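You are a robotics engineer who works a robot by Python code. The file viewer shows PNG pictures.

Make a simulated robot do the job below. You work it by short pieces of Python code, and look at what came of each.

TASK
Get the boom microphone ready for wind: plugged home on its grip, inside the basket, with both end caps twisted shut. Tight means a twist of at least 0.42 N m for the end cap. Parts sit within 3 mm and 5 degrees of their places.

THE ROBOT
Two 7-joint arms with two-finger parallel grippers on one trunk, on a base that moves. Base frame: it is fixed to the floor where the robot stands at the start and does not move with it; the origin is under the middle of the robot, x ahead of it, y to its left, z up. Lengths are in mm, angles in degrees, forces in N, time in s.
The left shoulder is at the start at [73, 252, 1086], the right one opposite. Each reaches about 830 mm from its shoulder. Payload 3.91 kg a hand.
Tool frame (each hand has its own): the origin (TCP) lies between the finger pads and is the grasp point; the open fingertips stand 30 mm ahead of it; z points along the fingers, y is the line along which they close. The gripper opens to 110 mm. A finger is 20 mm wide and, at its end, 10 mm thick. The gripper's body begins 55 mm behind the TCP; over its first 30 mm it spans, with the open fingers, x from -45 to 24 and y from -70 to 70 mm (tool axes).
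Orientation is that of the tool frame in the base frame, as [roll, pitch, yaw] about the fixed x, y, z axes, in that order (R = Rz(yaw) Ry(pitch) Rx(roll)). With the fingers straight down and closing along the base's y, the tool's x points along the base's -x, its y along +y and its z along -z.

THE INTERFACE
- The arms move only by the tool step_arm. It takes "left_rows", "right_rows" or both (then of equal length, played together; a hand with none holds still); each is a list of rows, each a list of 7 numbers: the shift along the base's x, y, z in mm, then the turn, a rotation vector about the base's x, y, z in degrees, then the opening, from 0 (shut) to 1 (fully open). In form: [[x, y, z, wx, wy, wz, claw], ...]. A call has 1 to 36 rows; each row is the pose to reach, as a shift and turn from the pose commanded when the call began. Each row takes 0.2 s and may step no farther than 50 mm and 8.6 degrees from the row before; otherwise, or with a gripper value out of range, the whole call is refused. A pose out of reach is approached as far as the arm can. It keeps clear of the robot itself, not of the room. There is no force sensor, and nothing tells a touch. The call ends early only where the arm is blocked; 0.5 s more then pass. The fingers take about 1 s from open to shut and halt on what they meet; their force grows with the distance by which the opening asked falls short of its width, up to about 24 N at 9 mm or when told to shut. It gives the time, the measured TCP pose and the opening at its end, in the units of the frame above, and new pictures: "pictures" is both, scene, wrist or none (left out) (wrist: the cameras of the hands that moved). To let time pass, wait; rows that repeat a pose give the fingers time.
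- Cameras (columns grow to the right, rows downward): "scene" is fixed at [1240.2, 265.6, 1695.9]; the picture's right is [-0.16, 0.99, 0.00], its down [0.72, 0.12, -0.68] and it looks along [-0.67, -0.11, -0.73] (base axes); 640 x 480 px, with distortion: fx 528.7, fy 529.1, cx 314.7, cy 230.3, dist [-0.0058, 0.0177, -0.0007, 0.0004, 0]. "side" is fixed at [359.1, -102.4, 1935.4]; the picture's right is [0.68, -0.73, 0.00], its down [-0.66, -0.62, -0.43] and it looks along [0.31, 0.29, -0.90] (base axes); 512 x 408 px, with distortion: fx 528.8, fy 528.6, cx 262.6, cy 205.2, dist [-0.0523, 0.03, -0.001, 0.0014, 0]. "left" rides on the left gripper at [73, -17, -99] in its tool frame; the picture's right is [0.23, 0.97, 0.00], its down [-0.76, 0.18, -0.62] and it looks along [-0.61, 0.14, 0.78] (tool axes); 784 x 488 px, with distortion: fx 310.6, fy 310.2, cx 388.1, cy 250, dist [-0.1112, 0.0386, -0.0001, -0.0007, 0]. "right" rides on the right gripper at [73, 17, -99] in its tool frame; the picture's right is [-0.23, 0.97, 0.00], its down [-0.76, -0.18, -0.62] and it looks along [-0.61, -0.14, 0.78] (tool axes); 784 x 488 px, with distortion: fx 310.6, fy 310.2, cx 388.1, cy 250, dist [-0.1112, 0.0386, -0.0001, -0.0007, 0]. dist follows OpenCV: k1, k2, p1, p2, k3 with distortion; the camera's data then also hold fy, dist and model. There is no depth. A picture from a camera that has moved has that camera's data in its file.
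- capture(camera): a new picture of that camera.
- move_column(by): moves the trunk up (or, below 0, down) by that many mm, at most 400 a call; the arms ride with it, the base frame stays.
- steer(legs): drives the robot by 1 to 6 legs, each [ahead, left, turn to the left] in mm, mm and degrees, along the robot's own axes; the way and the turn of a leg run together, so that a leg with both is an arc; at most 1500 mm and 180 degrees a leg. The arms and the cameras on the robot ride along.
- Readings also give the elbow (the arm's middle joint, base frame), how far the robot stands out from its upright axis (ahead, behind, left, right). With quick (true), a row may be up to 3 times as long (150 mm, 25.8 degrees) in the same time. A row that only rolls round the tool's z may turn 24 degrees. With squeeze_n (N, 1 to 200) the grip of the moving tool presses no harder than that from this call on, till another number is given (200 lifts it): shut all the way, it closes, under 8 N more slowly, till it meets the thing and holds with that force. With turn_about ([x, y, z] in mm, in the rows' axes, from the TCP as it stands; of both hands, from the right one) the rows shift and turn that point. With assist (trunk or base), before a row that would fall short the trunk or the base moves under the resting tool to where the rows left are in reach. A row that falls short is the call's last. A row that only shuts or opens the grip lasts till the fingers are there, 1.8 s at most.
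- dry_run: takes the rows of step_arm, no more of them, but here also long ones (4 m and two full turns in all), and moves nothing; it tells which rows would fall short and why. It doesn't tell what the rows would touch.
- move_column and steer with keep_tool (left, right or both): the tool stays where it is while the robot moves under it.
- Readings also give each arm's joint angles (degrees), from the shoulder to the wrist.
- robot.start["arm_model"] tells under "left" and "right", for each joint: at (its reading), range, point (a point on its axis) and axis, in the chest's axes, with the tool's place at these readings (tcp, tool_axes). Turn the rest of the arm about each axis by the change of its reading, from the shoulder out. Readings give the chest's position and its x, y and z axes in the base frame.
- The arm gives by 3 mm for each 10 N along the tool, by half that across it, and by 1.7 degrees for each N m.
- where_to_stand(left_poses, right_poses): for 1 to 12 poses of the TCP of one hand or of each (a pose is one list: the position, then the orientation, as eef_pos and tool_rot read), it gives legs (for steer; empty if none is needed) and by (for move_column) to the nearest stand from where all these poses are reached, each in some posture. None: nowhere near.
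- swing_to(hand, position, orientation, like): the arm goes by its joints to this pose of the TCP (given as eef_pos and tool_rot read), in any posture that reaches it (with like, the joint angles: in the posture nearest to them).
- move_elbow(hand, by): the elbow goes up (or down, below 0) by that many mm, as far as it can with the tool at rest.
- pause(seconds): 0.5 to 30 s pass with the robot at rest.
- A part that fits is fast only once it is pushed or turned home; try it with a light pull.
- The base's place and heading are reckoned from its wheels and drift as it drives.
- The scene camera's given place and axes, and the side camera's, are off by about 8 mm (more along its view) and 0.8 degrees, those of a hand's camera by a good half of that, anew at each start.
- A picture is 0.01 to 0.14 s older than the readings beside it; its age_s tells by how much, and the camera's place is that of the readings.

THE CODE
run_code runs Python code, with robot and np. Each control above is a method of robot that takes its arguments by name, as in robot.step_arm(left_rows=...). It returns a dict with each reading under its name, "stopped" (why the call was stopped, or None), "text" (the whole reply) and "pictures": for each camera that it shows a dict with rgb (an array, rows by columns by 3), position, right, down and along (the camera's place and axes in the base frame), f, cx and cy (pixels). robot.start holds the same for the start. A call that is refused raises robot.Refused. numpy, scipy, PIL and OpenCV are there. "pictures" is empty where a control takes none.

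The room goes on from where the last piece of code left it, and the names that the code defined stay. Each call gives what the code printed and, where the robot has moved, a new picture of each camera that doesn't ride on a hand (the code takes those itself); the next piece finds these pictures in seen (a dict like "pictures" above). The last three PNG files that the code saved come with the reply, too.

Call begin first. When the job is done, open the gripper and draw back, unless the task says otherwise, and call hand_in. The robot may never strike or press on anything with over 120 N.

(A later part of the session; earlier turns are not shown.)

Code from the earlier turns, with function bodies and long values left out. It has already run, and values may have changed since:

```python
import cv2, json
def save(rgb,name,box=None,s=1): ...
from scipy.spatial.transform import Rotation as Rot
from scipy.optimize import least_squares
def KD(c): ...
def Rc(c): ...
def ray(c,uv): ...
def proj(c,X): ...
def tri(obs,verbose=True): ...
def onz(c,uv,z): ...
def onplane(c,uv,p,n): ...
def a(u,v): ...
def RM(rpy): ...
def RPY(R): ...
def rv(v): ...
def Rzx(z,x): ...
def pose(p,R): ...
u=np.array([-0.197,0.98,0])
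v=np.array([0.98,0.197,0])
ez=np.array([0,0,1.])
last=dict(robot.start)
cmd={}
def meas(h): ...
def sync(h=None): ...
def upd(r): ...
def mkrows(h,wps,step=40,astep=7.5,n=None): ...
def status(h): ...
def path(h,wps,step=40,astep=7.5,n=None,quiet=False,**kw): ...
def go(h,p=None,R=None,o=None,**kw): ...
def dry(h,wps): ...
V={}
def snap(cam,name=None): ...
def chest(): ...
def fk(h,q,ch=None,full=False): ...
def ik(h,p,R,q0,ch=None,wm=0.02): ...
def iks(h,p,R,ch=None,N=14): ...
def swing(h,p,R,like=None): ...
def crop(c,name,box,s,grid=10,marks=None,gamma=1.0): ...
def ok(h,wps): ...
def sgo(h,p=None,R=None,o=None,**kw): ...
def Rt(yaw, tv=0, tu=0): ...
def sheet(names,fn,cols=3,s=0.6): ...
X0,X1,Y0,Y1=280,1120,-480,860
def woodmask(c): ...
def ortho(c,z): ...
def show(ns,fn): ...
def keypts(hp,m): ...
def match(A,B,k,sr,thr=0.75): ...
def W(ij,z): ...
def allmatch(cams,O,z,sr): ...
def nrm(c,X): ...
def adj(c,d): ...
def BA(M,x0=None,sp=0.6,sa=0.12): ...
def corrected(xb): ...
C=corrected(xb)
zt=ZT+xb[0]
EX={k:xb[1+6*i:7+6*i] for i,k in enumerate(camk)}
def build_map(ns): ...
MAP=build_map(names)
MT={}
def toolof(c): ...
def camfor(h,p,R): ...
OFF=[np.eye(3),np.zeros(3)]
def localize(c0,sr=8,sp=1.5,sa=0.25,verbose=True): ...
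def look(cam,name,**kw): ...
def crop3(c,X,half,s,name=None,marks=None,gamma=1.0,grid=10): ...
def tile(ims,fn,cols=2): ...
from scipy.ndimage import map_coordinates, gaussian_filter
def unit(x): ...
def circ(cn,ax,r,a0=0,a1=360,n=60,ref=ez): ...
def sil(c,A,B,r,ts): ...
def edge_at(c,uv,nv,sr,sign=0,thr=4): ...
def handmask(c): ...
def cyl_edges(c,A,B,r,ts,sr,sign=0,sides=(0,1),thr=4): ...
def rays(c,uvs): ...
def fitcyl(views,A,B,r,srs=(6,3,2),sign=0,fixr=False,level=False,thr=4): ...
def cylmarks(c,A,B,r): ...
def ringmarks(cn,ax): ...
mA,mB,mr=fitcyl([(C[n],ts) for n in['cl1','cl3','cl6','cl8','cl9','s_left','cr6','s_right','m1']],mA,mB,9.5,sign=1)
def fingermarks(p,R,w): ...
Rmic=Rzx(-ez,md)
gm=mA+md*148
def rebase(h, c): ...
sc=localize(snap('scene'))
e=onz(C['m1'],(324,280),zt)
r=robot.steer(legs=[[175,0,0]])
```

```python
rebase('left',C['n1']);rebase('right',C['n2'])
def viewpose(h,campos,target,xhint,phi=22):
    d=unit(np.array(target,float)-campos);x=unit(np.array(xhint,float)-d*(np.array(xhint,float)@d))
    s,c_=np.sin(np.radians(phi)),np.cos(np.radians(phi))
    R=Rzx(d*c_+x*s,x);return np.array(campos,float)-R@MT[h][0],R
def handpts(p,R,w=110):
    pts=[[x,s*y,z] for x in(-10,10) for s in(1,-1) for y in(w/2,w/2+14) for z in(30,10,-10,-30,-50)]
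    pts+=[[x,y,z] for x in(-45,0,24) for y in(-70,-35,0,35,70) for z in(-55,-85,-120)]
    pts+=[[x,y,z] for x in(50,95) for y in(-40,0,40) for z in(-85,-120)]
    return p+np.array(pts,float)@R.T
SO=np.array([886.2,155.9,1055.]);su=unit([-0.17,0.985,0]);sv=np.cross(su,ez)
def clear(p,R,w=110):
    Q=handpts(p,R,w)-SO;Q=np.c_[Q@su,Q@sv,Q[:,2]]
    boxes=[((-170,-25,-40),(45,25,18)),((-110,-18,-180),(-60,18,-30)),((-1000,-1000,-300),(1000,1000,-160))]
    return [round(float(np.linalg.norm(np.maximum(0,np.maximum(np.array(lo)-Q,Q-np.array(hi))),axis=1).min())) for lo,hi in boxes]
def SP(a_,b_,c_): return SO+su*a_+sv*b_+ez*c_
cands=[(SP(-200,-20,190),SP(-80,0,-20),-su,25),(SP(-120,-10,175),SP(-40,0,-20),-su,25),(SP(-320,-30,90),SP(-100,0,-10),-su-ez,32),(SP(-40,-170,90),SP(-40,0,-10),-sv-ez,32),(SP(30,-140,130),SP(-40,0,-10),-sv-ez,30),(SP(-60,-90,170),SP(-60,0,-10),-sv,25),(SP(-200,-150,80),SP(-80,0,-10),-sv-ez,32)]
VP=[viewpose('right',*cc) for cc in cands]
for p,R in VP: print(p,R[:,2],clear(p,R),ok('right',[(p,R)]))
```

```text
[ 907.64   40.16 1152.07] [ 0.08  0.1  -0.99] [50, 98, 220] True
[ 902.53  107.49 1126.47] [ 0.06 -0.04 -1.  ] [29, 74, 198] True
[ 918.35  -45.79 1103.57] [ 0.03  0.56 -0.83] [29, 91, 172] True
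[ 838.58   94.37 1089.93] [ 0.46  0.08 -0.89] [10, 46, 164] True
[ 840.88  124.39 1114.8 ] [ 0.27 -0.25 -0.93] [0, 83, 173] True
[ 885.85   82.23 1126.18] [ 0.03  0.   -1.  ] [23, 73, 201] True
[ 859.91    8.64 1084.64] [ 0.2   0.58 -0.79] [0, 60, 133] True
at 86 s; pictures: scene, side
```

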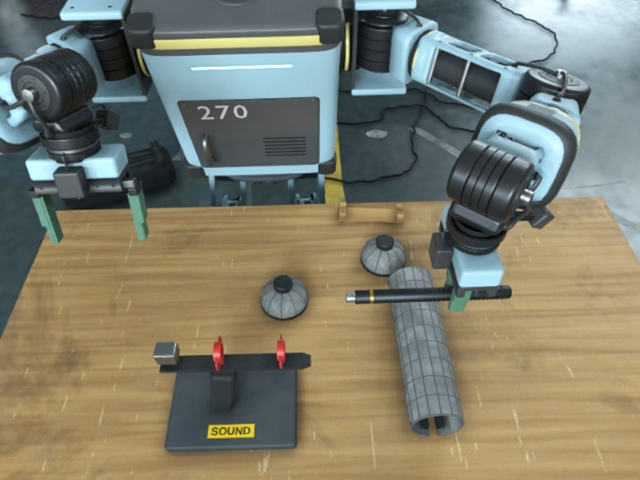

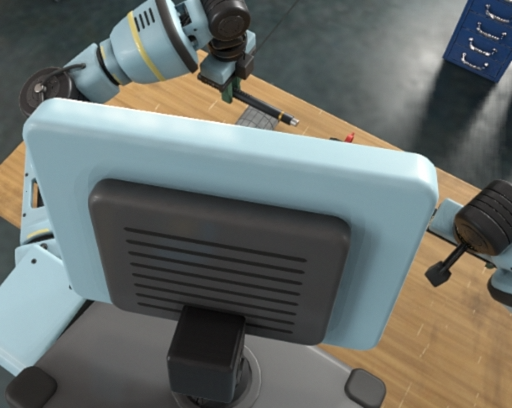

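```python
def pathclear(h,wps,w=110):
    p0,R0=cmd[h];m=[]
    for r_ in mkrows(h,wps,10,3): m.append(clear(p0+np.array(r_[:3]),rv(r_[3:6])@R0,w))
    return np.min(m,0)
def hop(h,p,R,minc=20,w=110):
    for up in(0,30,60,90):
        wps=[(p,R)] if up==0 else [(cmd[h][0]+[0,0,up],cmd[h][1]),(p+[0,0,up],R),(p,R)]
        if pathclear(h,wps,w).min()>=minc and len(mkrows(h,wps))<=36:
            if ok(h,wps): return not path(h,wps,quiet=True)['stopped']
            return False
    print('no clear path');return False
cands=[(SP(-200,-20,190),SP(-80,0,-20),-su,25),(SP(-120,-10,180),SP(-40,0,-20),-su,25),(SP(-60,-90,178),SP(-60,0,-10),-sv,25),(SP(30,-170,150),SP(-40,0,-10),-sv-ez,30),(SP(-40,-190,90),SP(-40,0,-10),-sv-ez,32),(SP(-210,-190,85),SP(-80,0,-10),-sv-ez,32),(SP(-320,-30,90),SP(-100,0,-10),-su-ez,32)]
for i,cc in enumerate(cands):
    p,R=viewpose('right',*cc);print(i,clear(p,R))
    if hop('right',p,R):
        robot.pause(seconds=0.5);look('right','st%d'%i)
sheet([n for n in V if n.startswith('st')],'a.png',2,0.9)
```

```text
0 [50, 98, 220]
loc right n 8 res 0.10 shift [ 2.28  0.81 -0.06] [0.09 0.1  0.04]
   tool [ 906.77   39.73 1152.49] -cmd [-0.87 -0.43  0.42] [-0.02  0.    0.05]
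1 [32, 79, 202]
loc right n 3 res 0.02 shift [ 0.96  0.64 -0.27] [ 0.08 -0.18 -0.16]
   tool [ 903.98  106.62 1131.98] -cmd [1.4  0.05 1.13] [-0.09 -0.29  0.  ]
2 [30, 80, 208]
loc right n 57 res 0.08 shift [1.41 1.38 1.32] [ 0.11  0.01 -0.07]
   tool [ 885.88   82.23 1132.7 ] -cmd [ 1.72  0.29 -0.18] [-0.    0.06 -0.04]
3 [31, 110, 196]
loc right n 57 res 0.09 shift [0.52 2.3  0.03] [-0.07  0.05  0.15]
   tool [ 816.17  126.22 1135.72] -cmd [ 1.91  0.66 -0.21] [-0.05 -0.14 -0.02]
4 [26, 60, 169]
loc right n 41 res 0.07 shift [1.96 1.18 0.33] [-0.03  0.04  0.03]
   tool [ 822.     90.73 1095.59] -cmd [ 0.69 -0.66  0.28] [-0.1   0.25  0.16]
5 [25, 86, 146]
loc right n 40 res 0.09 shift [ 0.03 -0.51 -0.16] [ 0.07 -0.28  0.02]
   tool [ 829.89  -13.36 1094.98] -cmd [ 0.64 -0.41 -0.64] [-0.22 -0.06 -0.05]
6 [29, 91, 172]
loc right n 16 res 0.15 shift [ 2.28 -0.07 -0.49] [ 0.11  0.07 -0.05]
   tool [ 916.28  -48.21 1101.72] -cmd [-2.07 -2.41 -1.85] [ 0.1   0.15 -0.23]
at 103 s; pictures: scene, side, a.png
```

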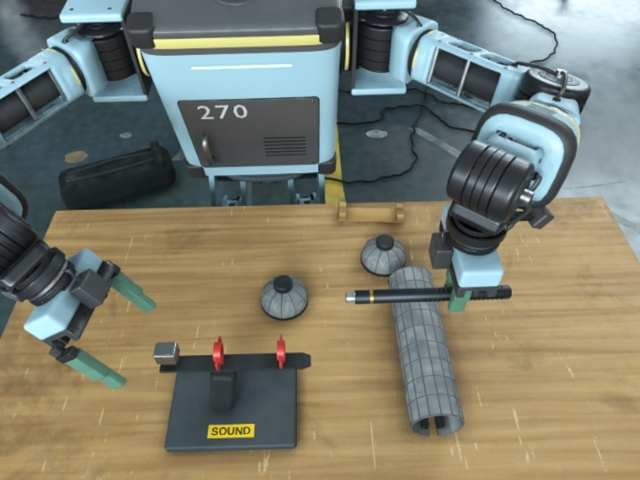

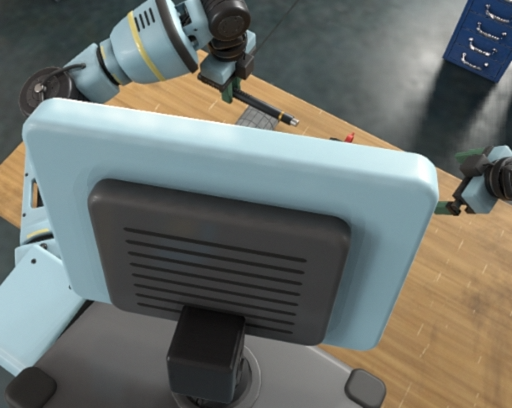

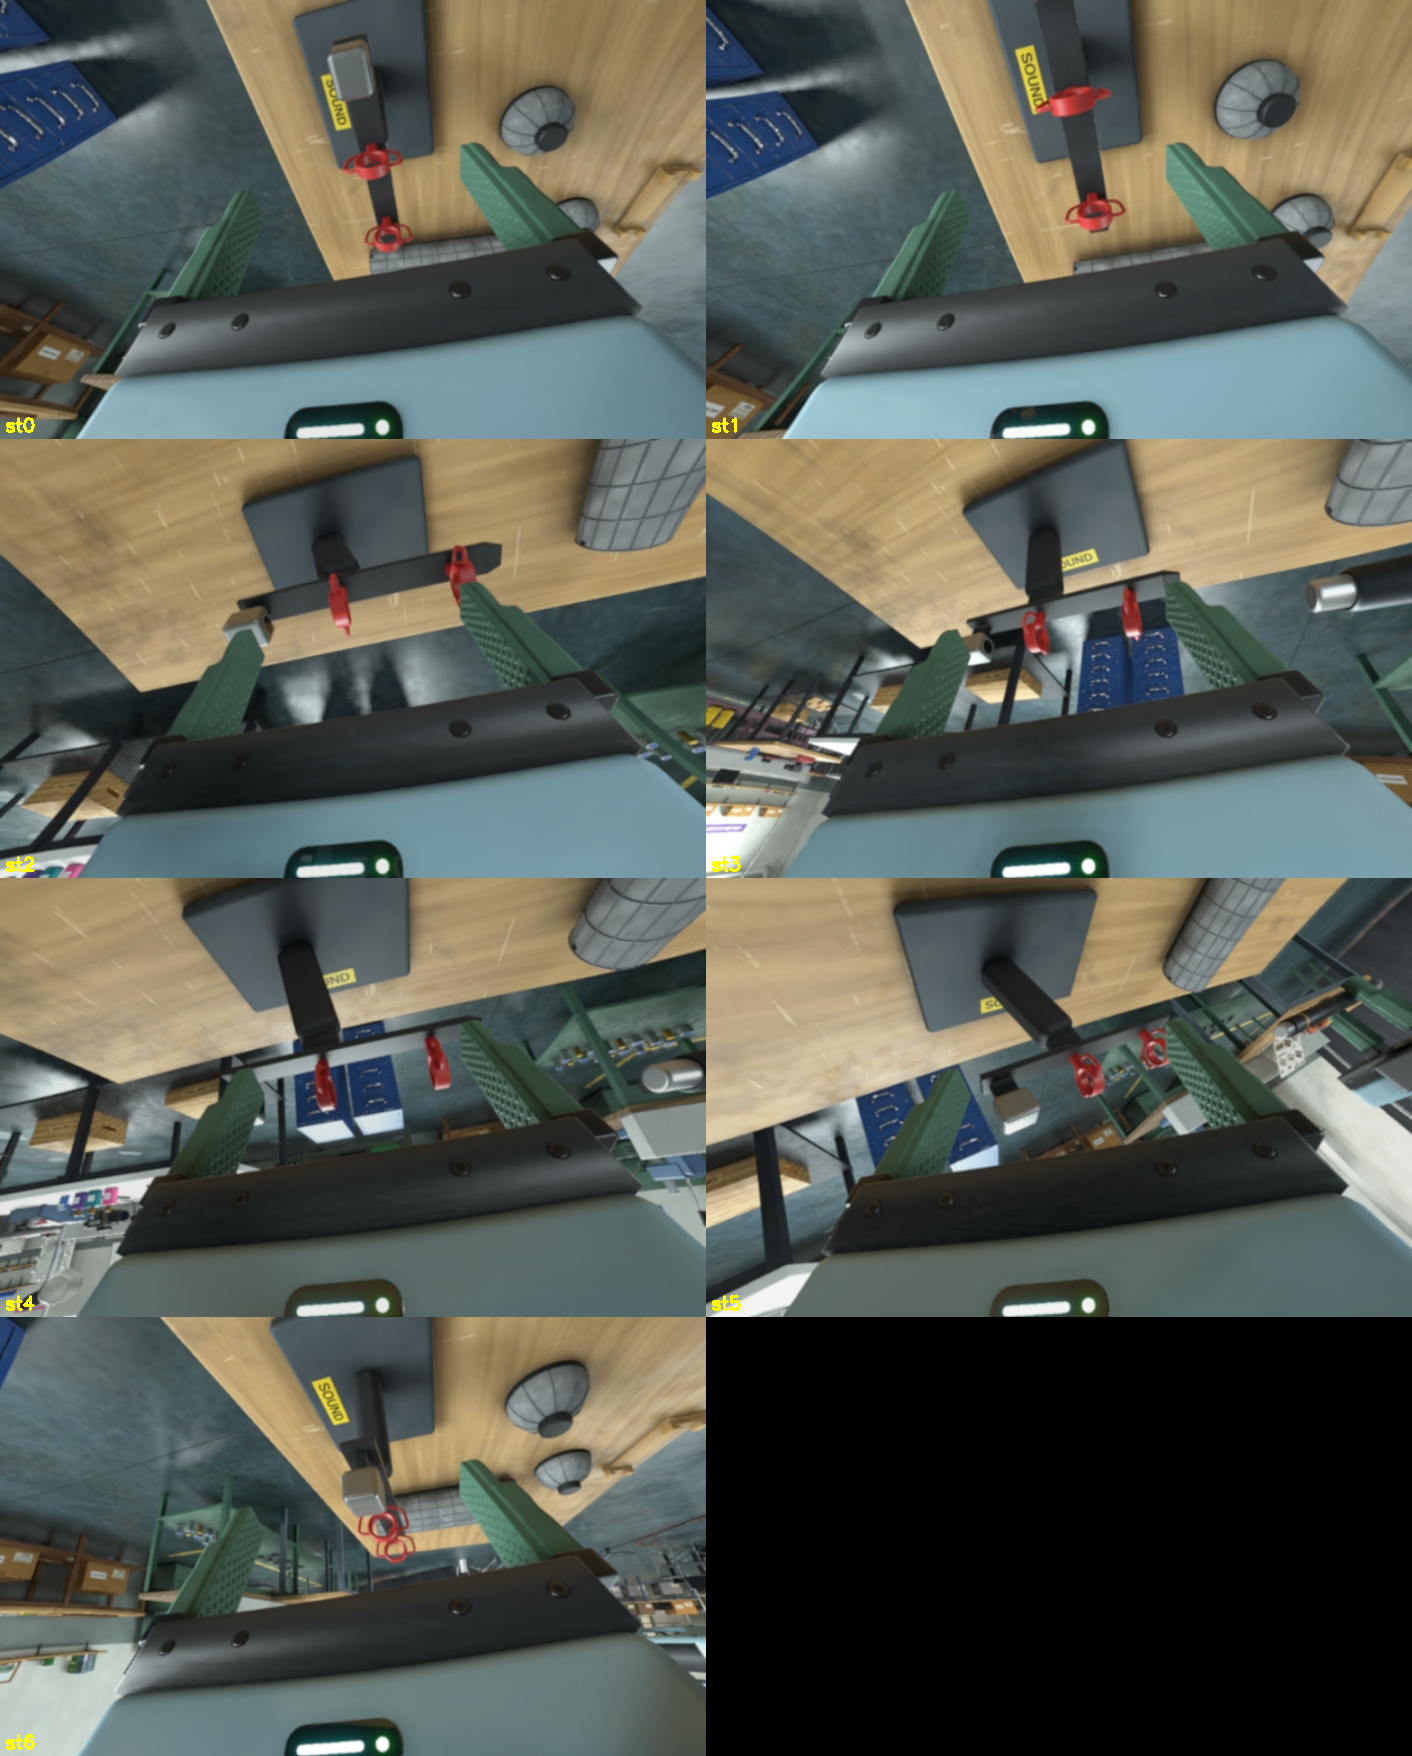

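```python
OFF[1]=np.array([1.6,0.9,0])
MAPs=cv2.GaussianBlur(MAP[0],(0,0),0.5)
MAPok=cv2.erode((MAP[1]&(cv2.dilate((np.abs(cv2.GaussianBlur(MAP[0],(0,0),2))>0.06).astype(np.uint8),np.ones((5,5),np.uint8))==0)).astype(np.uint8),np.ones((13,13),np.uint8))>0
MGx,MGy=np.gradient(MAPs)
def dense(c,base,sp=1.2,sa=0.2,verbose=True):
    hp,m=ortho(c,zt);m=(cv2.erode(m.astype(np.uint8),np.ones((9,9),np.uint8))>0)&MAPok
    ii,jj=np.nonzero(m[::2,::2]);ii*=2;jj*=2
    if len(ii)<500: return c
    val=hp[ii,jj];N=nrm(c,np.c_[X0+ii,Y0+jj,np.full(len(ii),zt)])
    d=np.r_[Rc(base)@(c['position']-base['position']),Rot.from_matrix(Rc(base)@Rc(c).T).as_rotvec(degrees=True)]
    def pos(d):
        c2=adj(base,d);da=N@Rc(c2);Pa=c2['position']+da*((zt-c2['position'][2])/da[:,2:]);return Pa[:,:2]-[X0,Y0]
    pr=np.diag(np.r_[[1/sp**2]*3,[1/sa**2]*3])
    for it in range(8):
        q=pos(d);g=[map_coordinates(A,q.T,order=1) for A in(MAPs,MGx,MGy)]
        k=(val@g[0])/(g[0]@g[0]);r=k*g[0]-val;s=1.48*np.median(np.abs(r));w=1/(1+(r/(2.5*s))**2)/s**2/12
        J=np.stack([k*((pos(d+e)-q)*np.c_[g[1],g[2]]).sum(1)/0.01 for e in np.eye(6)*0.01],1)
        Hs=J.T@(J*w[:,None])+pr;d=d-np.linalg.solve(Hs,J.T@(w*r)+pr@d)
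    c2=adj(base,d)
    if verbose: print('  dense n',len(ii),'ncc %.2f'%np.corrcoef(g[0],val)[0,1],'shift',Rc(base).T@d[:3],Rc(base).T@d[3:],'sd',np.sqrt(np.diag(np.linalg.inv(Hs))))
    return c2
def basecam(c0):
    c=adj(c0,EX[c0['cam']])
    if c0['cam'] in('left','right'):
        c['position']=OFF[0]@c['position']+OFF[1];c['right'],c['down'],c['along']=Rc(c)@OFF[0].T
    return c
def loc2(c0,verbose=True,**kw):
    return dense(localize(c0,verbose=False,**kw),basecam(c0),kw.get('sp',1.2),kw.get('sa',.2),verbose)
def look(cam,name,**kw):
    c=loc2(snap(cam,name),**kw);C[name]=c
    if cam in cmd:
        p,R=toolof(c);print('   tool',p,'-cmd',p-cmd[cam][0],Rot.from_matrix(R@cmd[cam][1].T).as_rotvec(degrees=True))
    return c
for n in ['st%d'%i for i in range(7)]+['n1','n2']: C[n]=loc2(V[n])
def standmarks():
    mk=[]
    for a_ in(0,-84):
        mk+=[circ(SP(a_+s,0,0),su,r) for s in(-5,5) for r in(10.5,14.5)]
    mk+=[circ(SP(-143,0,0),su,7.5)]
    for z in(-31,-35): mk.append(np.array([SP(a_,b_,z) for a_,b_ in[(-166,-12),(32,-12),(42,-8),(42,8),(32,12),(-166,12),(-166,-12)]]))
    return mk
def dens(m,n=8):
    return np.concatenate([np.linspace(m[i],m[i+1],n) for i in range(len(m)-1)]) if len(m)<20 and len(m)>1 else m
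tile([crop3(C[n],SP(-50,0,-15),(175,75),4,gamma=0.7,marks=[dens(m) for m in standmarks()],grid=20) for n in ['st2','st4']],'a.png',1)
tile([crop3(C[n],SP(-50,0,-15),(75,130),4,gamma=0.7,marks=[dens(m) for m in standmarks()],grid=20) for n in ['st0','st1']],'b.png',2)
```

```text
dense n 19464 ncc 0.51 shift [ 0.8   0.28 -0.1 ] [0.05 0.1  0.05] sd [0.16 0.29 0.16 0.03 0.02 0.02]
  dense n 18464 ncc 0.38 shift [ 0.83  0.34 -0.54] [-0.   -0.01 -0.08] sd [0.16 0.31 0.19 0.04 0.02 0.02]
  dense n 21741 ncc 0.71 shift [-0.07  0.51  1.34] [ 0.11  0.03 -0.07] sd [0.17 0.23 0.11 0.04 0.02 0.01]
  dense n 20556 ncc 0.94 shift [-1.18  1.37  0.  ] [-0.07  0.04  0.14] sd [0.18 0.15 0.09 0.02 0.02 0.01]
  dense n 14021 ncc 0.94 shift [0.18 0.21 0.12] [-0.03 -0.01  0.04] sd [0.24 0.18 0.12 0.03 0.03 0.01]
  dense n 11823 ncc 0.92 shift [-1.46 -1.13  0.16] [ 0.03 -0.23  0.01] sd [0.29 0.27 0.12 0.04 0.04 0.02]
  dense n 8488 ncc 0.79 shift [ 0.74 -1.18  0.07] [ 0.1   0.03 -0.03] sd [0.31 0.33 0.27 0.05 0.04 0.03]
  dense n 16827 ncc 0.93 shift [ 0.39 -0.37 -0.03] [0.1  0.05 0.03] sd [0.12 0.17 0.15 0.03 0.02 0.01]
  dense n 26989 ncc 0.94 shift [-1.65 -0.91 -0.57] [-0.04 -0.08  0.  ] sd [0.15 0.2  0.09 0.03 0.02 0.01]
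at 103 s; pictures: a.png, b.png
```

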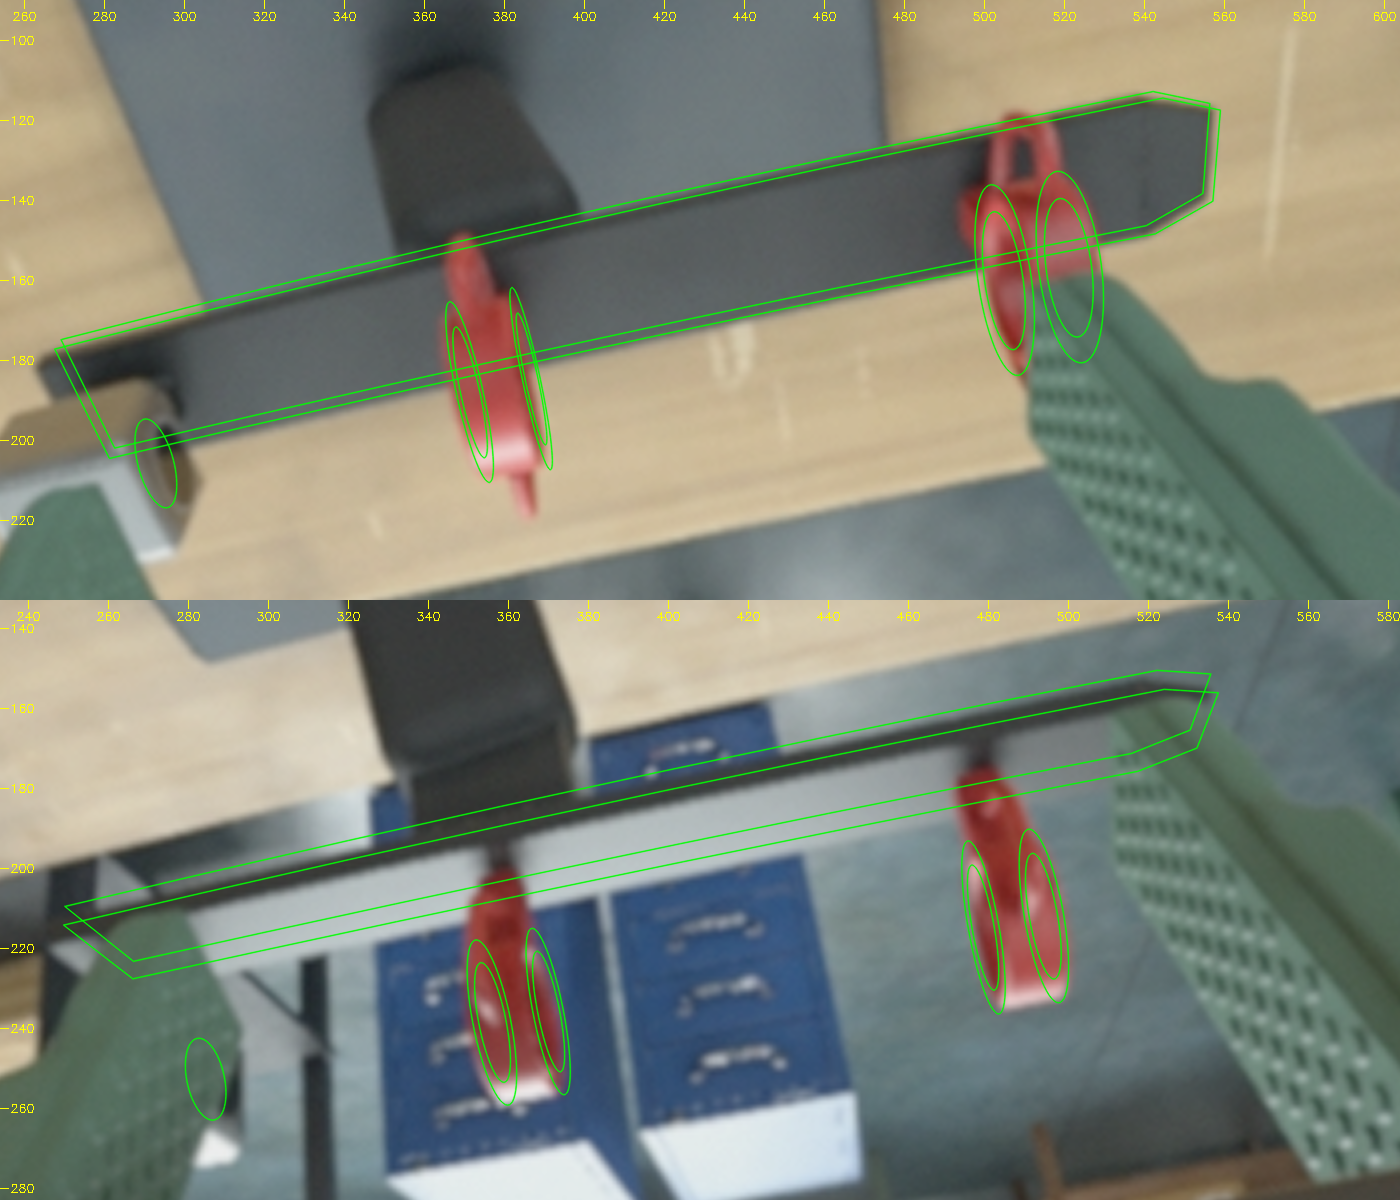

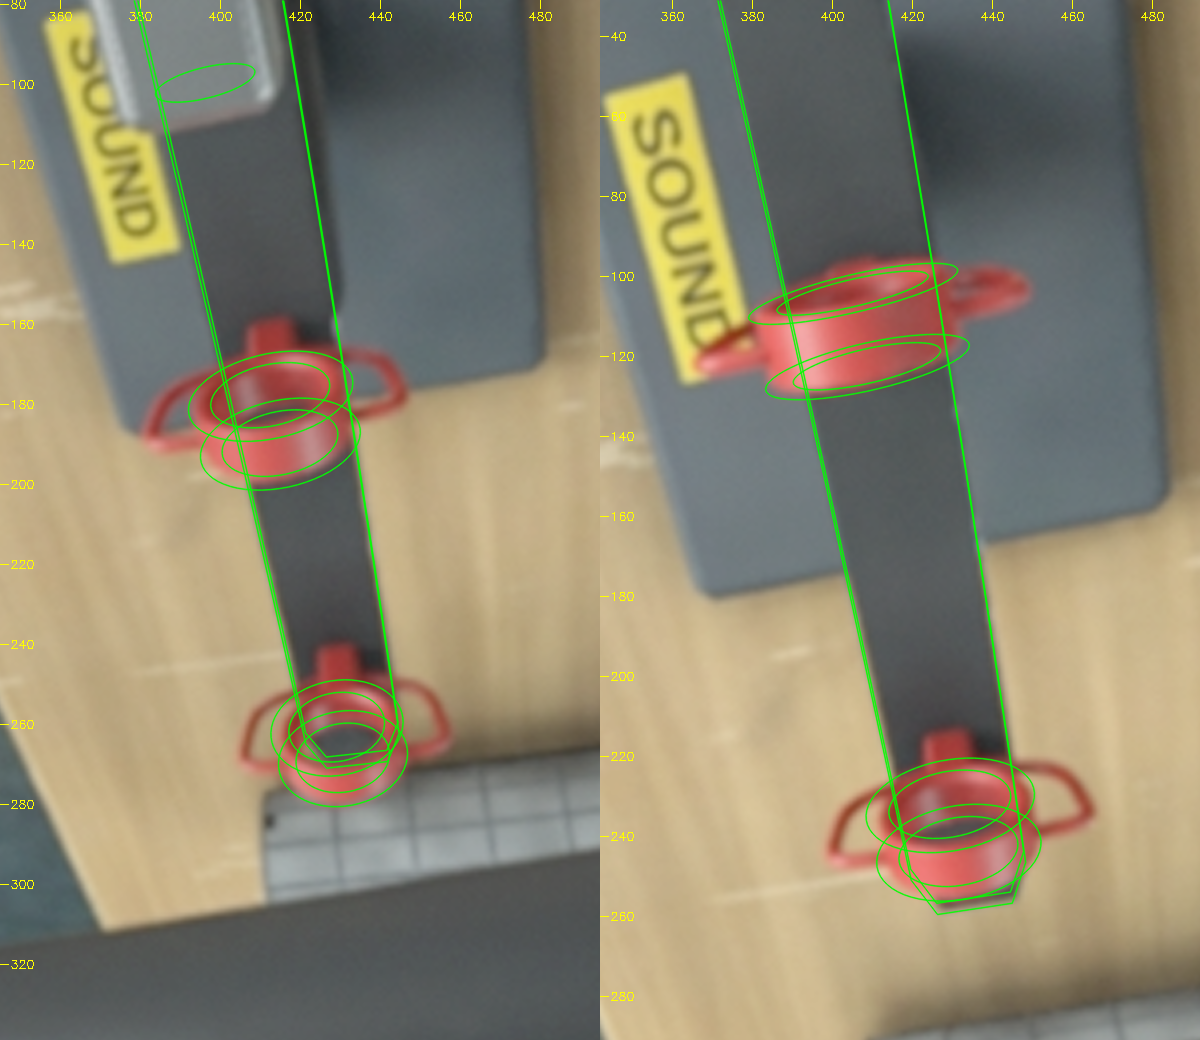

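```python
def woodmask(c):
    rgb=cv2.GaussianBlur(np.asarray(c['rgb']).astype(np.float32),(0,0),1)
    r,g,b=rgb[...,0],rgb[...,1],rgb[...,2]
    m=((r-b)/(r+1)>0.16)&(r>g*1.04)&(r>70)
    bad=(r>g*1.45)&(r>50)|((g-b)>0.52*g)&(g>120)
    m=cv2.morphologyEx(m.astype(np.uint8),cv2.MORPH_CLOSE,np.ones((5,5),np.uint8))
    m[cv2.dilate(bad.astype(np.uint8),np.ones((7,7),np.uint8))>0]=0
    return cv2.erode(m,np.ones((7,7),np.uint8),borderValue=0)
for n in ['st0','st1','st2','st6']: C[n]=loc2(V[n])
def fitedges(model,x0,items,prior,srs=(5,2.5,1.5),thr=3):
    # model(x)->dict name->Nx3 polyline ; items: (cam,name,index slice or None,sign)
    x=np.array(x0,float);x0=x.copy()
    for sr in srs:
        cur=model(x);obs=[]
        for c,nm,sl,sg in items:
            uv=proj(c,cur[nm]);tg=np.gradient(uv,axis=0);tg/=np.linalg.norm(tg,axis=1,keepdims=True)+1e-9;nv=np.c_[-tg[:,1],tg[:,0]]
            idx=np.arange(len(uv))[sl if sl is not None else slice(None)];I=[];E=[]
            for i in idx:
                e=edge_at(c,uv[i],nv[i],sr,sg,thr)
                if e is not None: I.append(i);E.append(e)
            obs.append((c,nm,np.array(I,int),np.array(E).reshape(-1,2),nv[I]))
        def f(x):
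            cur=model(x);f.res=[((proj(c,cur[nm][I])-E)*N).sum(1) if len(I) else np.zeros(0) for c,nm,I,E,N in obs]
            return np.r_[np.concatenate(f.res),(x-x0)/prior*0.3]
        x=least_squares(f,x,loss='cauchy',f_scale=0.4).x;f(x)
    print('fit',x,[(len(r),round(float(np.median(r)),2),round(float(np.median(np.abs(r))),2)) if len(r) else 0 for r in f.res])
    return x
def railm(x):
    a_=np.linspace(-135,28,50);o=lambda b_,z:SO+np.outer(a_,su)+np.outer(x[0]+np.radians(x[1])*a_+b_,sv)+ez*z
    return {'nt':o(-x[3],x[2]),'ft':o(x[3],x[2]),'nb':o(-x[3],x[2]-x[4]),'fb':o(x[3],x[2]-x[4])}
it=[(C[n],k,None,0) for n,k in [('st0','ft'),('st0','nt'),('st1','ft'),('st1','nt'),('st2','nb'),('st2','ft'),('st4','nb'),('st4','nt'),('st4','ft'),('r2','nb'),('r2','nt'),('r2','ft'),('st3','nb'),('st3','ft'),('s_scene','nt'),('s_scene','fb'),('cr4','nb'),('cr4','nt'),('cr4','ft')]]
xr=fitedges(railm,[0,0,-28,12,4],it,np.array([3,2,3,3,3]),srs=(3,2,1.5))
def hole(c,X,half=18):
    uv=proj(c,X)[0];s=8;x0,y0=int(uv[0])-half,int(uv[1])-half
    im=crop(c,None,(x0,y0,x0+2*half,y0+2*half),s,0).astype(float);red=(im[...,0]-(im[...,1]+im[...,2])/2)
    k=((uv-[x0,y0])*s).astype(int);th=(red[k[1],k[0]]+np.percentile(red,90))/2
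    nl,lb=cv2.connectedComponents((red<th).astype(np.uint8));m=lb==lb[k[1],k[0]]
    yy,xx=np.nonzero(m);cen=np.array([xx.mean(),yy.mean()])/s+[x0,y0]
    im=im.astype(np.uint8);im[m^(cv2.erode(m.astype(np.uint8),np.ones((3,3)))>0)]=(0,255,0)
    return cen,im
ims=[];HC={}
for a_ in(0,-84):
    HC[a_]=[]
    for n in['l2','st6','st0','st5']:
        cen,im=hole(C[n],SP(a_,0,0));ims.append(im);HC[a_].append((n,cen))
        X=onplane(C[n],cen,SP(a_,0,0),su)-SO;print(a_,n,'lat %.2f z %.2f'%(X@sv,X[2]))
tile(ims,'a.png',4)
```

```text
dense n 17865 ncc 0.91 shift [ 0.74  0.22 -0.09] [0.06 0.09 0.05] sd [0.15 0.3  0.17 0.03 0.02 0.02]
  dense n 16616 ncc 0.90 shift [ 0.88  0.35 -0.58] [-0.01 -0.01 -0.09] sd [0.16 0.29 0.18 0.04 0.02 0.02]
  dense n 21420 ncc 0.88 shift [-0.09  0.5   1.34] [ 0.11  0.02 -0.07] sd [0.17 0.22 0.11 0.04 0.02 0.01]
  dense n 8488 ncc 0.79 shift [ 0.74 -1.18  0.07] [ 0.1   0.03 -0.03] sd [0.31 0.33 0.27 0.05 0.04 0.03]
fit [ -0.71  -0.49 -27.82  11.68   5.47] [(34, 0.25, 0.26), (46, 0.25, 0.3), (45, 0.12, 0.24), (38, -0.01, 0.14), (44, -0.27, 0.31), (42, 0.03, 0.06), (42, 0.01, 0.09), (49, 0.08, 0.09), (43, -0.3, 0.31), (45, 0.06, 0.09), (48, 0.21, 0.21), (41, -0.31, 0.36), (41, -0.24, 0.26), (46, -0.37, 0.42), (49, -0.18, 0.22), (44, -0.18, 0.23), (45, 0.1, 0.11), (44, 0.07, 0.11), (37, -0.1, 0.31)]
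0 l2 lat -1.12 z -0.21
0 st6 lat -2.86 z 3.46
0 st0 lat -0.60 z 0.43
0 st5 lat -3.75 z 3.81
-84 l2 lat -0.51 z 0.59
-84 st6 lat 0.44 z -0.51
-84 st0 lat -1.18 z 7.41
-84 st5 lat 3.58 z -1.95
at 103 s; pictures: a.png
```

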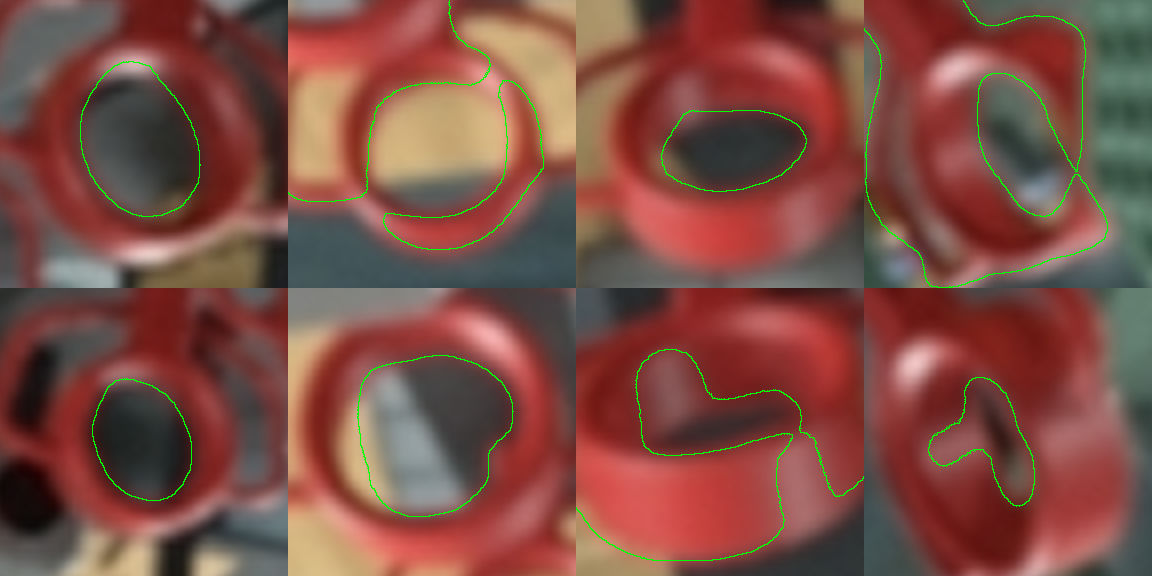

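```python
SO=SO+sv*xr[0]+ez*0.2;su=unit(su+sv*np.radians(xr[1]));sv=np.cross(su,ez);print(SO,su.round(4).tolist())
def ringm(x):
    out={}
    for k,a_,lat,z in(('a',x[0],x[1],x[2]),('b',x[3],x[4],x[5])):
        for s,sn in((1,'+'),(-1,'-')):
            out[k+'i'+sn]=circ(SP(a_+s*x[7],lat,z),su,x[6],0,354,60)
            out[k+'o'+sn]=circ(SP(a_+s*x[9],lat,z),su,x[8],0,354,60)
    return out
x0=[0,0,0,-84.5,0,0,10,3.5,13.7,3.5]
mk=list(ringm(x0).values())
tile([crop3(C[n],SP(a_,0,0),24,8,gamma=0.8,marks=mk) for a_ in(0,-84) for n in['l2','st6','st1']],'a.png',3)
pm,Rm_=toolof(C['m3']);mA_t=Rm_.T@(mA-pm);mB_t=Rm_.T@(mB-pm);print(mA_t,mB_t)
Rins=Rzx(-ez,su)
def mic_target(a_): return SP(a_,0,0)-Rins@mA_t
hop('right',*viewpose('right',SP(-30,-190,90),SP(-20,0,-10),-sv-ez,32))
wps=[(mic_target(45)+[0,0,40],Rins),(mic_target(45),Rins),(mic_target(25),Rins)]
if ok('left',wps): path('left',wps,step=25)
robot.pause(seconds=0.7)
look('left','i0l');look('right','i0r');look('scene','i0s')
tile([C['i0l']['rgb'],C['i0r']['rgb']],'l.png',1)
```

```text
[ 885.5   155.78 1055.2 ] [-0.1785, 0.9839, 0.0]
[-148.48    0.66   15.21] [73.1   0.03 16.75]
left pos [ 852.5  324.8 1070.1] err [-1.39 -1.55 -0.31] roterr [-0.21  0.06 -0.08] w 18.1 j [106.4, 31.8, -77.4, 71.4, 85.0, -100.4, -51.8]
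  dense n 14651 ncc 0.97 shift [-0.06 -1.96 -0.42] [ 0.05 -0.07  0.  ] sd [0.1  0.17 0.16 0.03 0.02 0.01]
   tool [ 855.1   326.16 1070.03] -cmd [ 1.22 -0.19 -0.38] [-0.2   0.01 -0.11]
  dense n 12856 ncc 0.94 shift [-0.1  -0.61 -0.4 ] [-0.05  0.06  0.04] sd [0.25 0.19 0.13 0.04 0.03 0.01]
   tool [ 818.49  107.68 1095.59] -cmd [-0.19  1.47  0.45] [-0.11 -0.02 -0.02]
  dense n 80529 ncc 0.93 shift [-0.19  0.03  0.07] [-0.03 -0.03 -0.01] sd [0.14 0.13 0.04 0.01 0.01 0.  ]
at 109 s; pictures: scene, side, a.png, l.png
```

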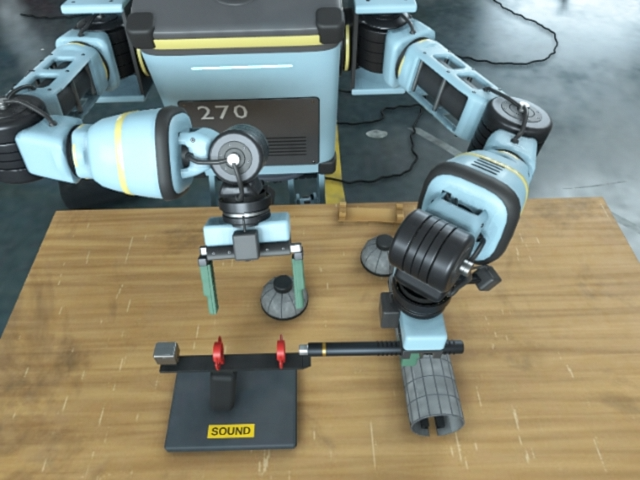

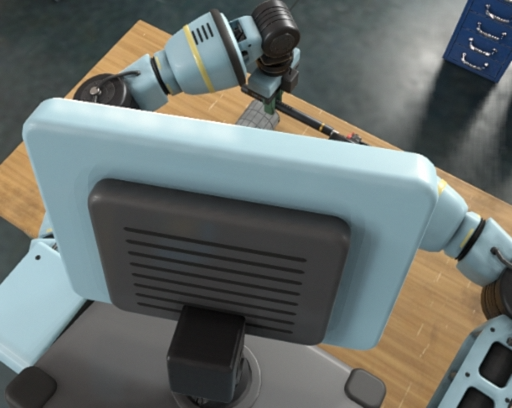

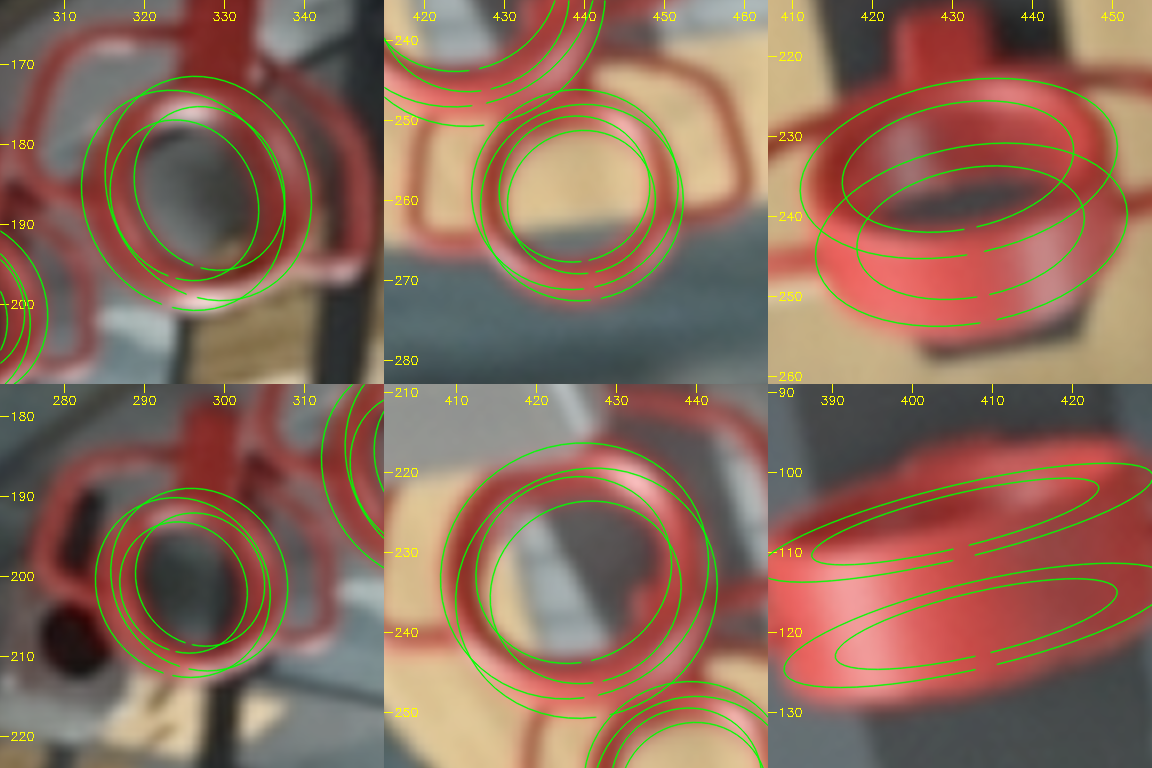

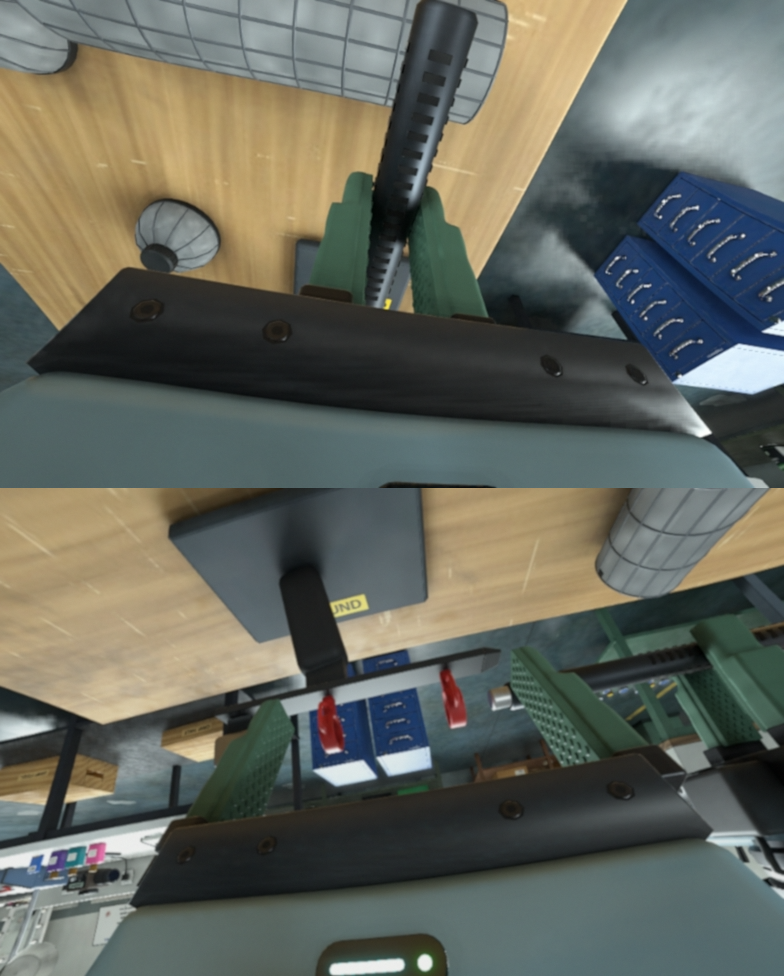

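```python
def leftclear(p,R):
    a_=handpts(p,R);pl,Rl=cmd['left'];b_=np.vstack([handpts(pl,Rl,20),pl+np.linspace(mA_t,mB_t,12)@Rl.T])
    return np.linalg.norm(a_[:,None]-b_[None],axis=2).min()
for i,cc in enumerate([(SP(0,-215,60),SP(40,0,0),-sv-ez,20),(SP(0,-110,200),SP(40,0,0),-sv,16)]):
    p,R=viewpose('right',*cc);print(clear(p,R),leftclear(p,R))
    if leftclear(p,R)>50 and hop('right',p,R):
        robot.pause(seconds=0.5);look('right','i0r%d'%i)
tile([C[n]['rgb'] for n in ['i0r0','i0r1'] if n in C],'l.png',1)
```

```text
[34, 70, 185] 50.647776085472046
  dense n 1477 ncc 0.95 shift [-0.68 -0.03 -0.28] [-0.1   0.01  0.1 ] sd [0.87 0.83 0.65 0.1  0.09 0.08]
   tool [ 796.27  146.17 1116.06] -cmd [-0.54  0.91  0.7 ] [-0.09 -0.04  0.15]
[54, 102, 232] 51.678621831608076
  dense n 10940 ncc 0.77 shift [ 0.71 -0.41 -0.89] [-0.   -0.    0.08] sd [0.32 0.38 0.27 0.06 0.04 0.01]
   tool [ 871.55  155.77 1172.54] -cmd [ 2.26 -1.05  0.85] [ 0.13 -0.05  0.15]
at 113 s; pictures: scene, side, l.png
```

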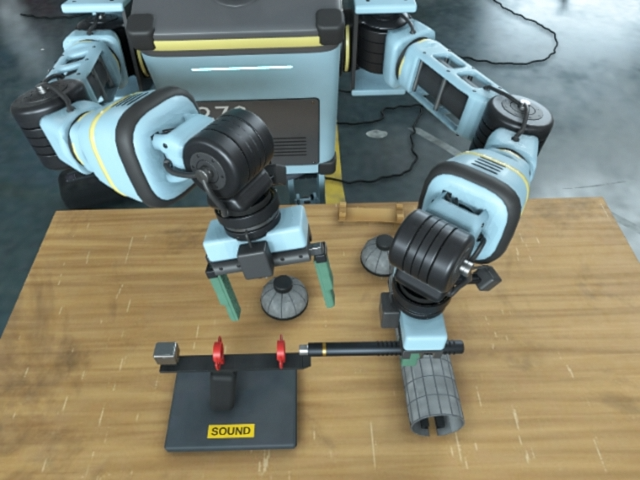

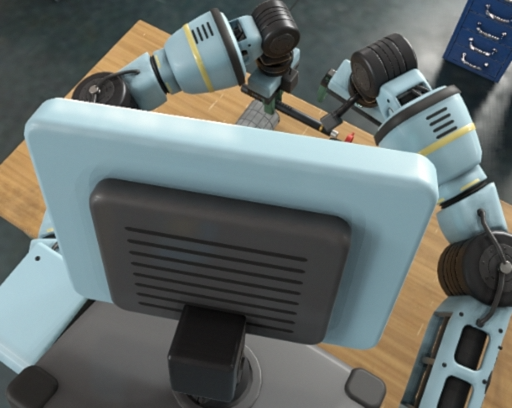

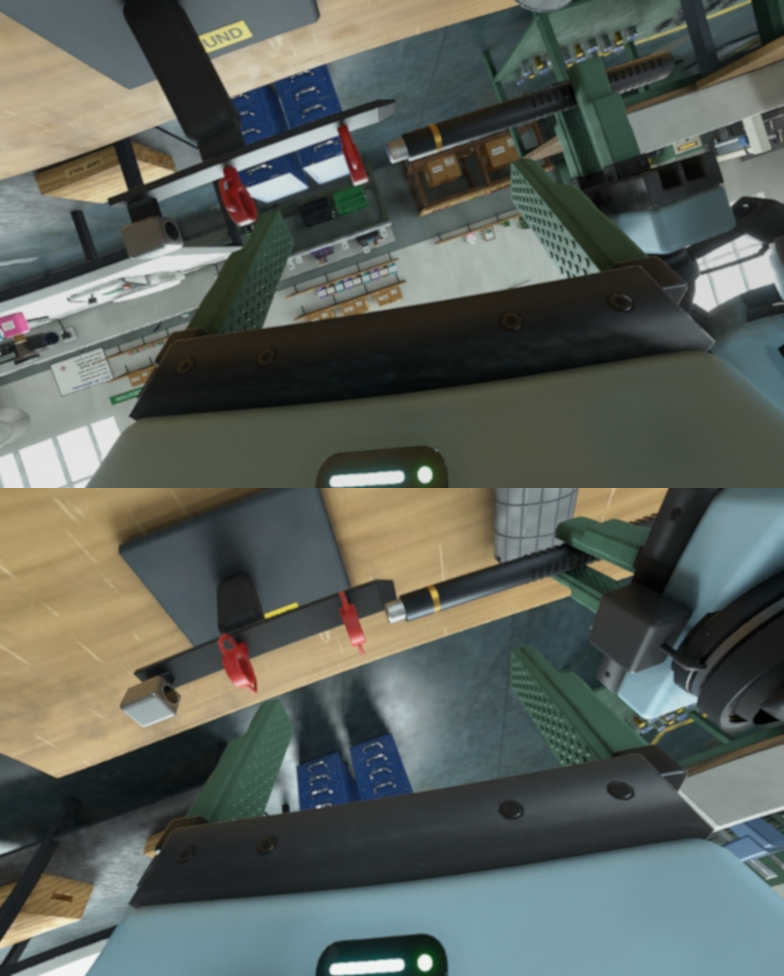

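```python
RT,RW,RTH=-28.0,11.7,5.5
def railcur():
    a_=np.linspace(-135,28,50);o=lambda b_,z:SO+np.outer(a_,su)+b_*sv+ez*z
    return {'nt':o(-RW,RT),'ft':o(RW,RT),'nb':o(-RW,RT-RTH),'fb':o(RW,RT-RTH)}
def tie(c,keys,sp=0.6,sa=0.06):
    cur=railcur();d=np.zeros(6)
    for sr in(3,1.5):
        c2=adj(c,d);obs=[]
        for k in keys:
            uv=proj(c2,cur[k]);tg=np.gradient(uv,axis=0);tg/=np.linalg.norm(tg,axis=1,keepdims=True);nv=np.c_[-tg[:,1],tg[:,0]]
            for i in range(len(uv)):
                e=edge_at(c,uv[i],nv[i],sr,0,3)
                if e is not None: obs.append(np.r_[cur[k][i],e,nv[i]])
        obs=np.array(obs)
        f=lambda d:np.r_[((proj(adj(c,d),obs[:,:3])-obs[:,3:5])*obs[:,5:]).sum(1),d[:3]/sp*.5,d[3:]/sa*.5]
        d=least_squares(f,d,loss='cauchy',f_scale=0.5).x
    print('tie',Rc(c).T@d[:3],d[3:]);return adj(c,d)
def L_(X): X=np.array(X)-SO;return np.array([X@su,X@sv,X[2]])
C['i0r0']=tie(C['i0r0'],['nt','nb','ft']);C['i0r1']=tie(C['i0r1'],['nb','ft']);C['i0r']=tie(C['i0r'],['nt','nb','ft'])
pl,Rl=toolof(C['i0l']);A=pl+Rl@mA_t;B=pl+Rl@mB_t;print('pred',L_(A),L_(B))
A,B,r_=fitcyl([(C['i0r0'],np.linspace(.07,.55,30)),(C['i0r1'],np.linspace(.07,.55,30)),(C['i0s'],np.linspace(.12,.55,25)),(C['i0l'],np.linspace(.78,.96,15)),(C['i0r'],np.linspace(.35,.55,12))],A,B,9.4,srs=(4,2,1.5),sign=1)
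print('fit',L_(A),L_(B))
dd=unit(B-A)
tile([crop3(C[n],SP(60,0,-10),(110,45),6,gamma=0.7,marks=cylmarks(C[n],A,A+dd*12,6.8)+cylmarks(C[n],A+dd*12,B,r_)+[circ(SP(s,0,0),su,13.7) for s in(-4,4)]) for n in ['i0r0','i0r1']],'a.png',1)
```

```text
tie [2.71 0.51 0.25] [ 0.38 -0.02  0.05]
tie [-1.06 -0.49  2.42] [-0.01 -0.    0.02]
tie [ 1.11  0.11 -0.67] [ 0.03 -0.01  0.01]
pred [24.54  0.87  0.14] [246.11   0.65  -2.17]
cyl [ 881.7   180.03 1055.77] [ 843.09  398.23 1054.16] r 9.49 dir [-0.1742, 0.9847, -0.0073] [(30, 0.16), (60, 0.14), (50, 0.15), (28, 0.28), (12, 0.13)]
fit [24.54  0.59  0.57] [246.13   1.55  -1.04]
at 113 s; pictures: a.png
```

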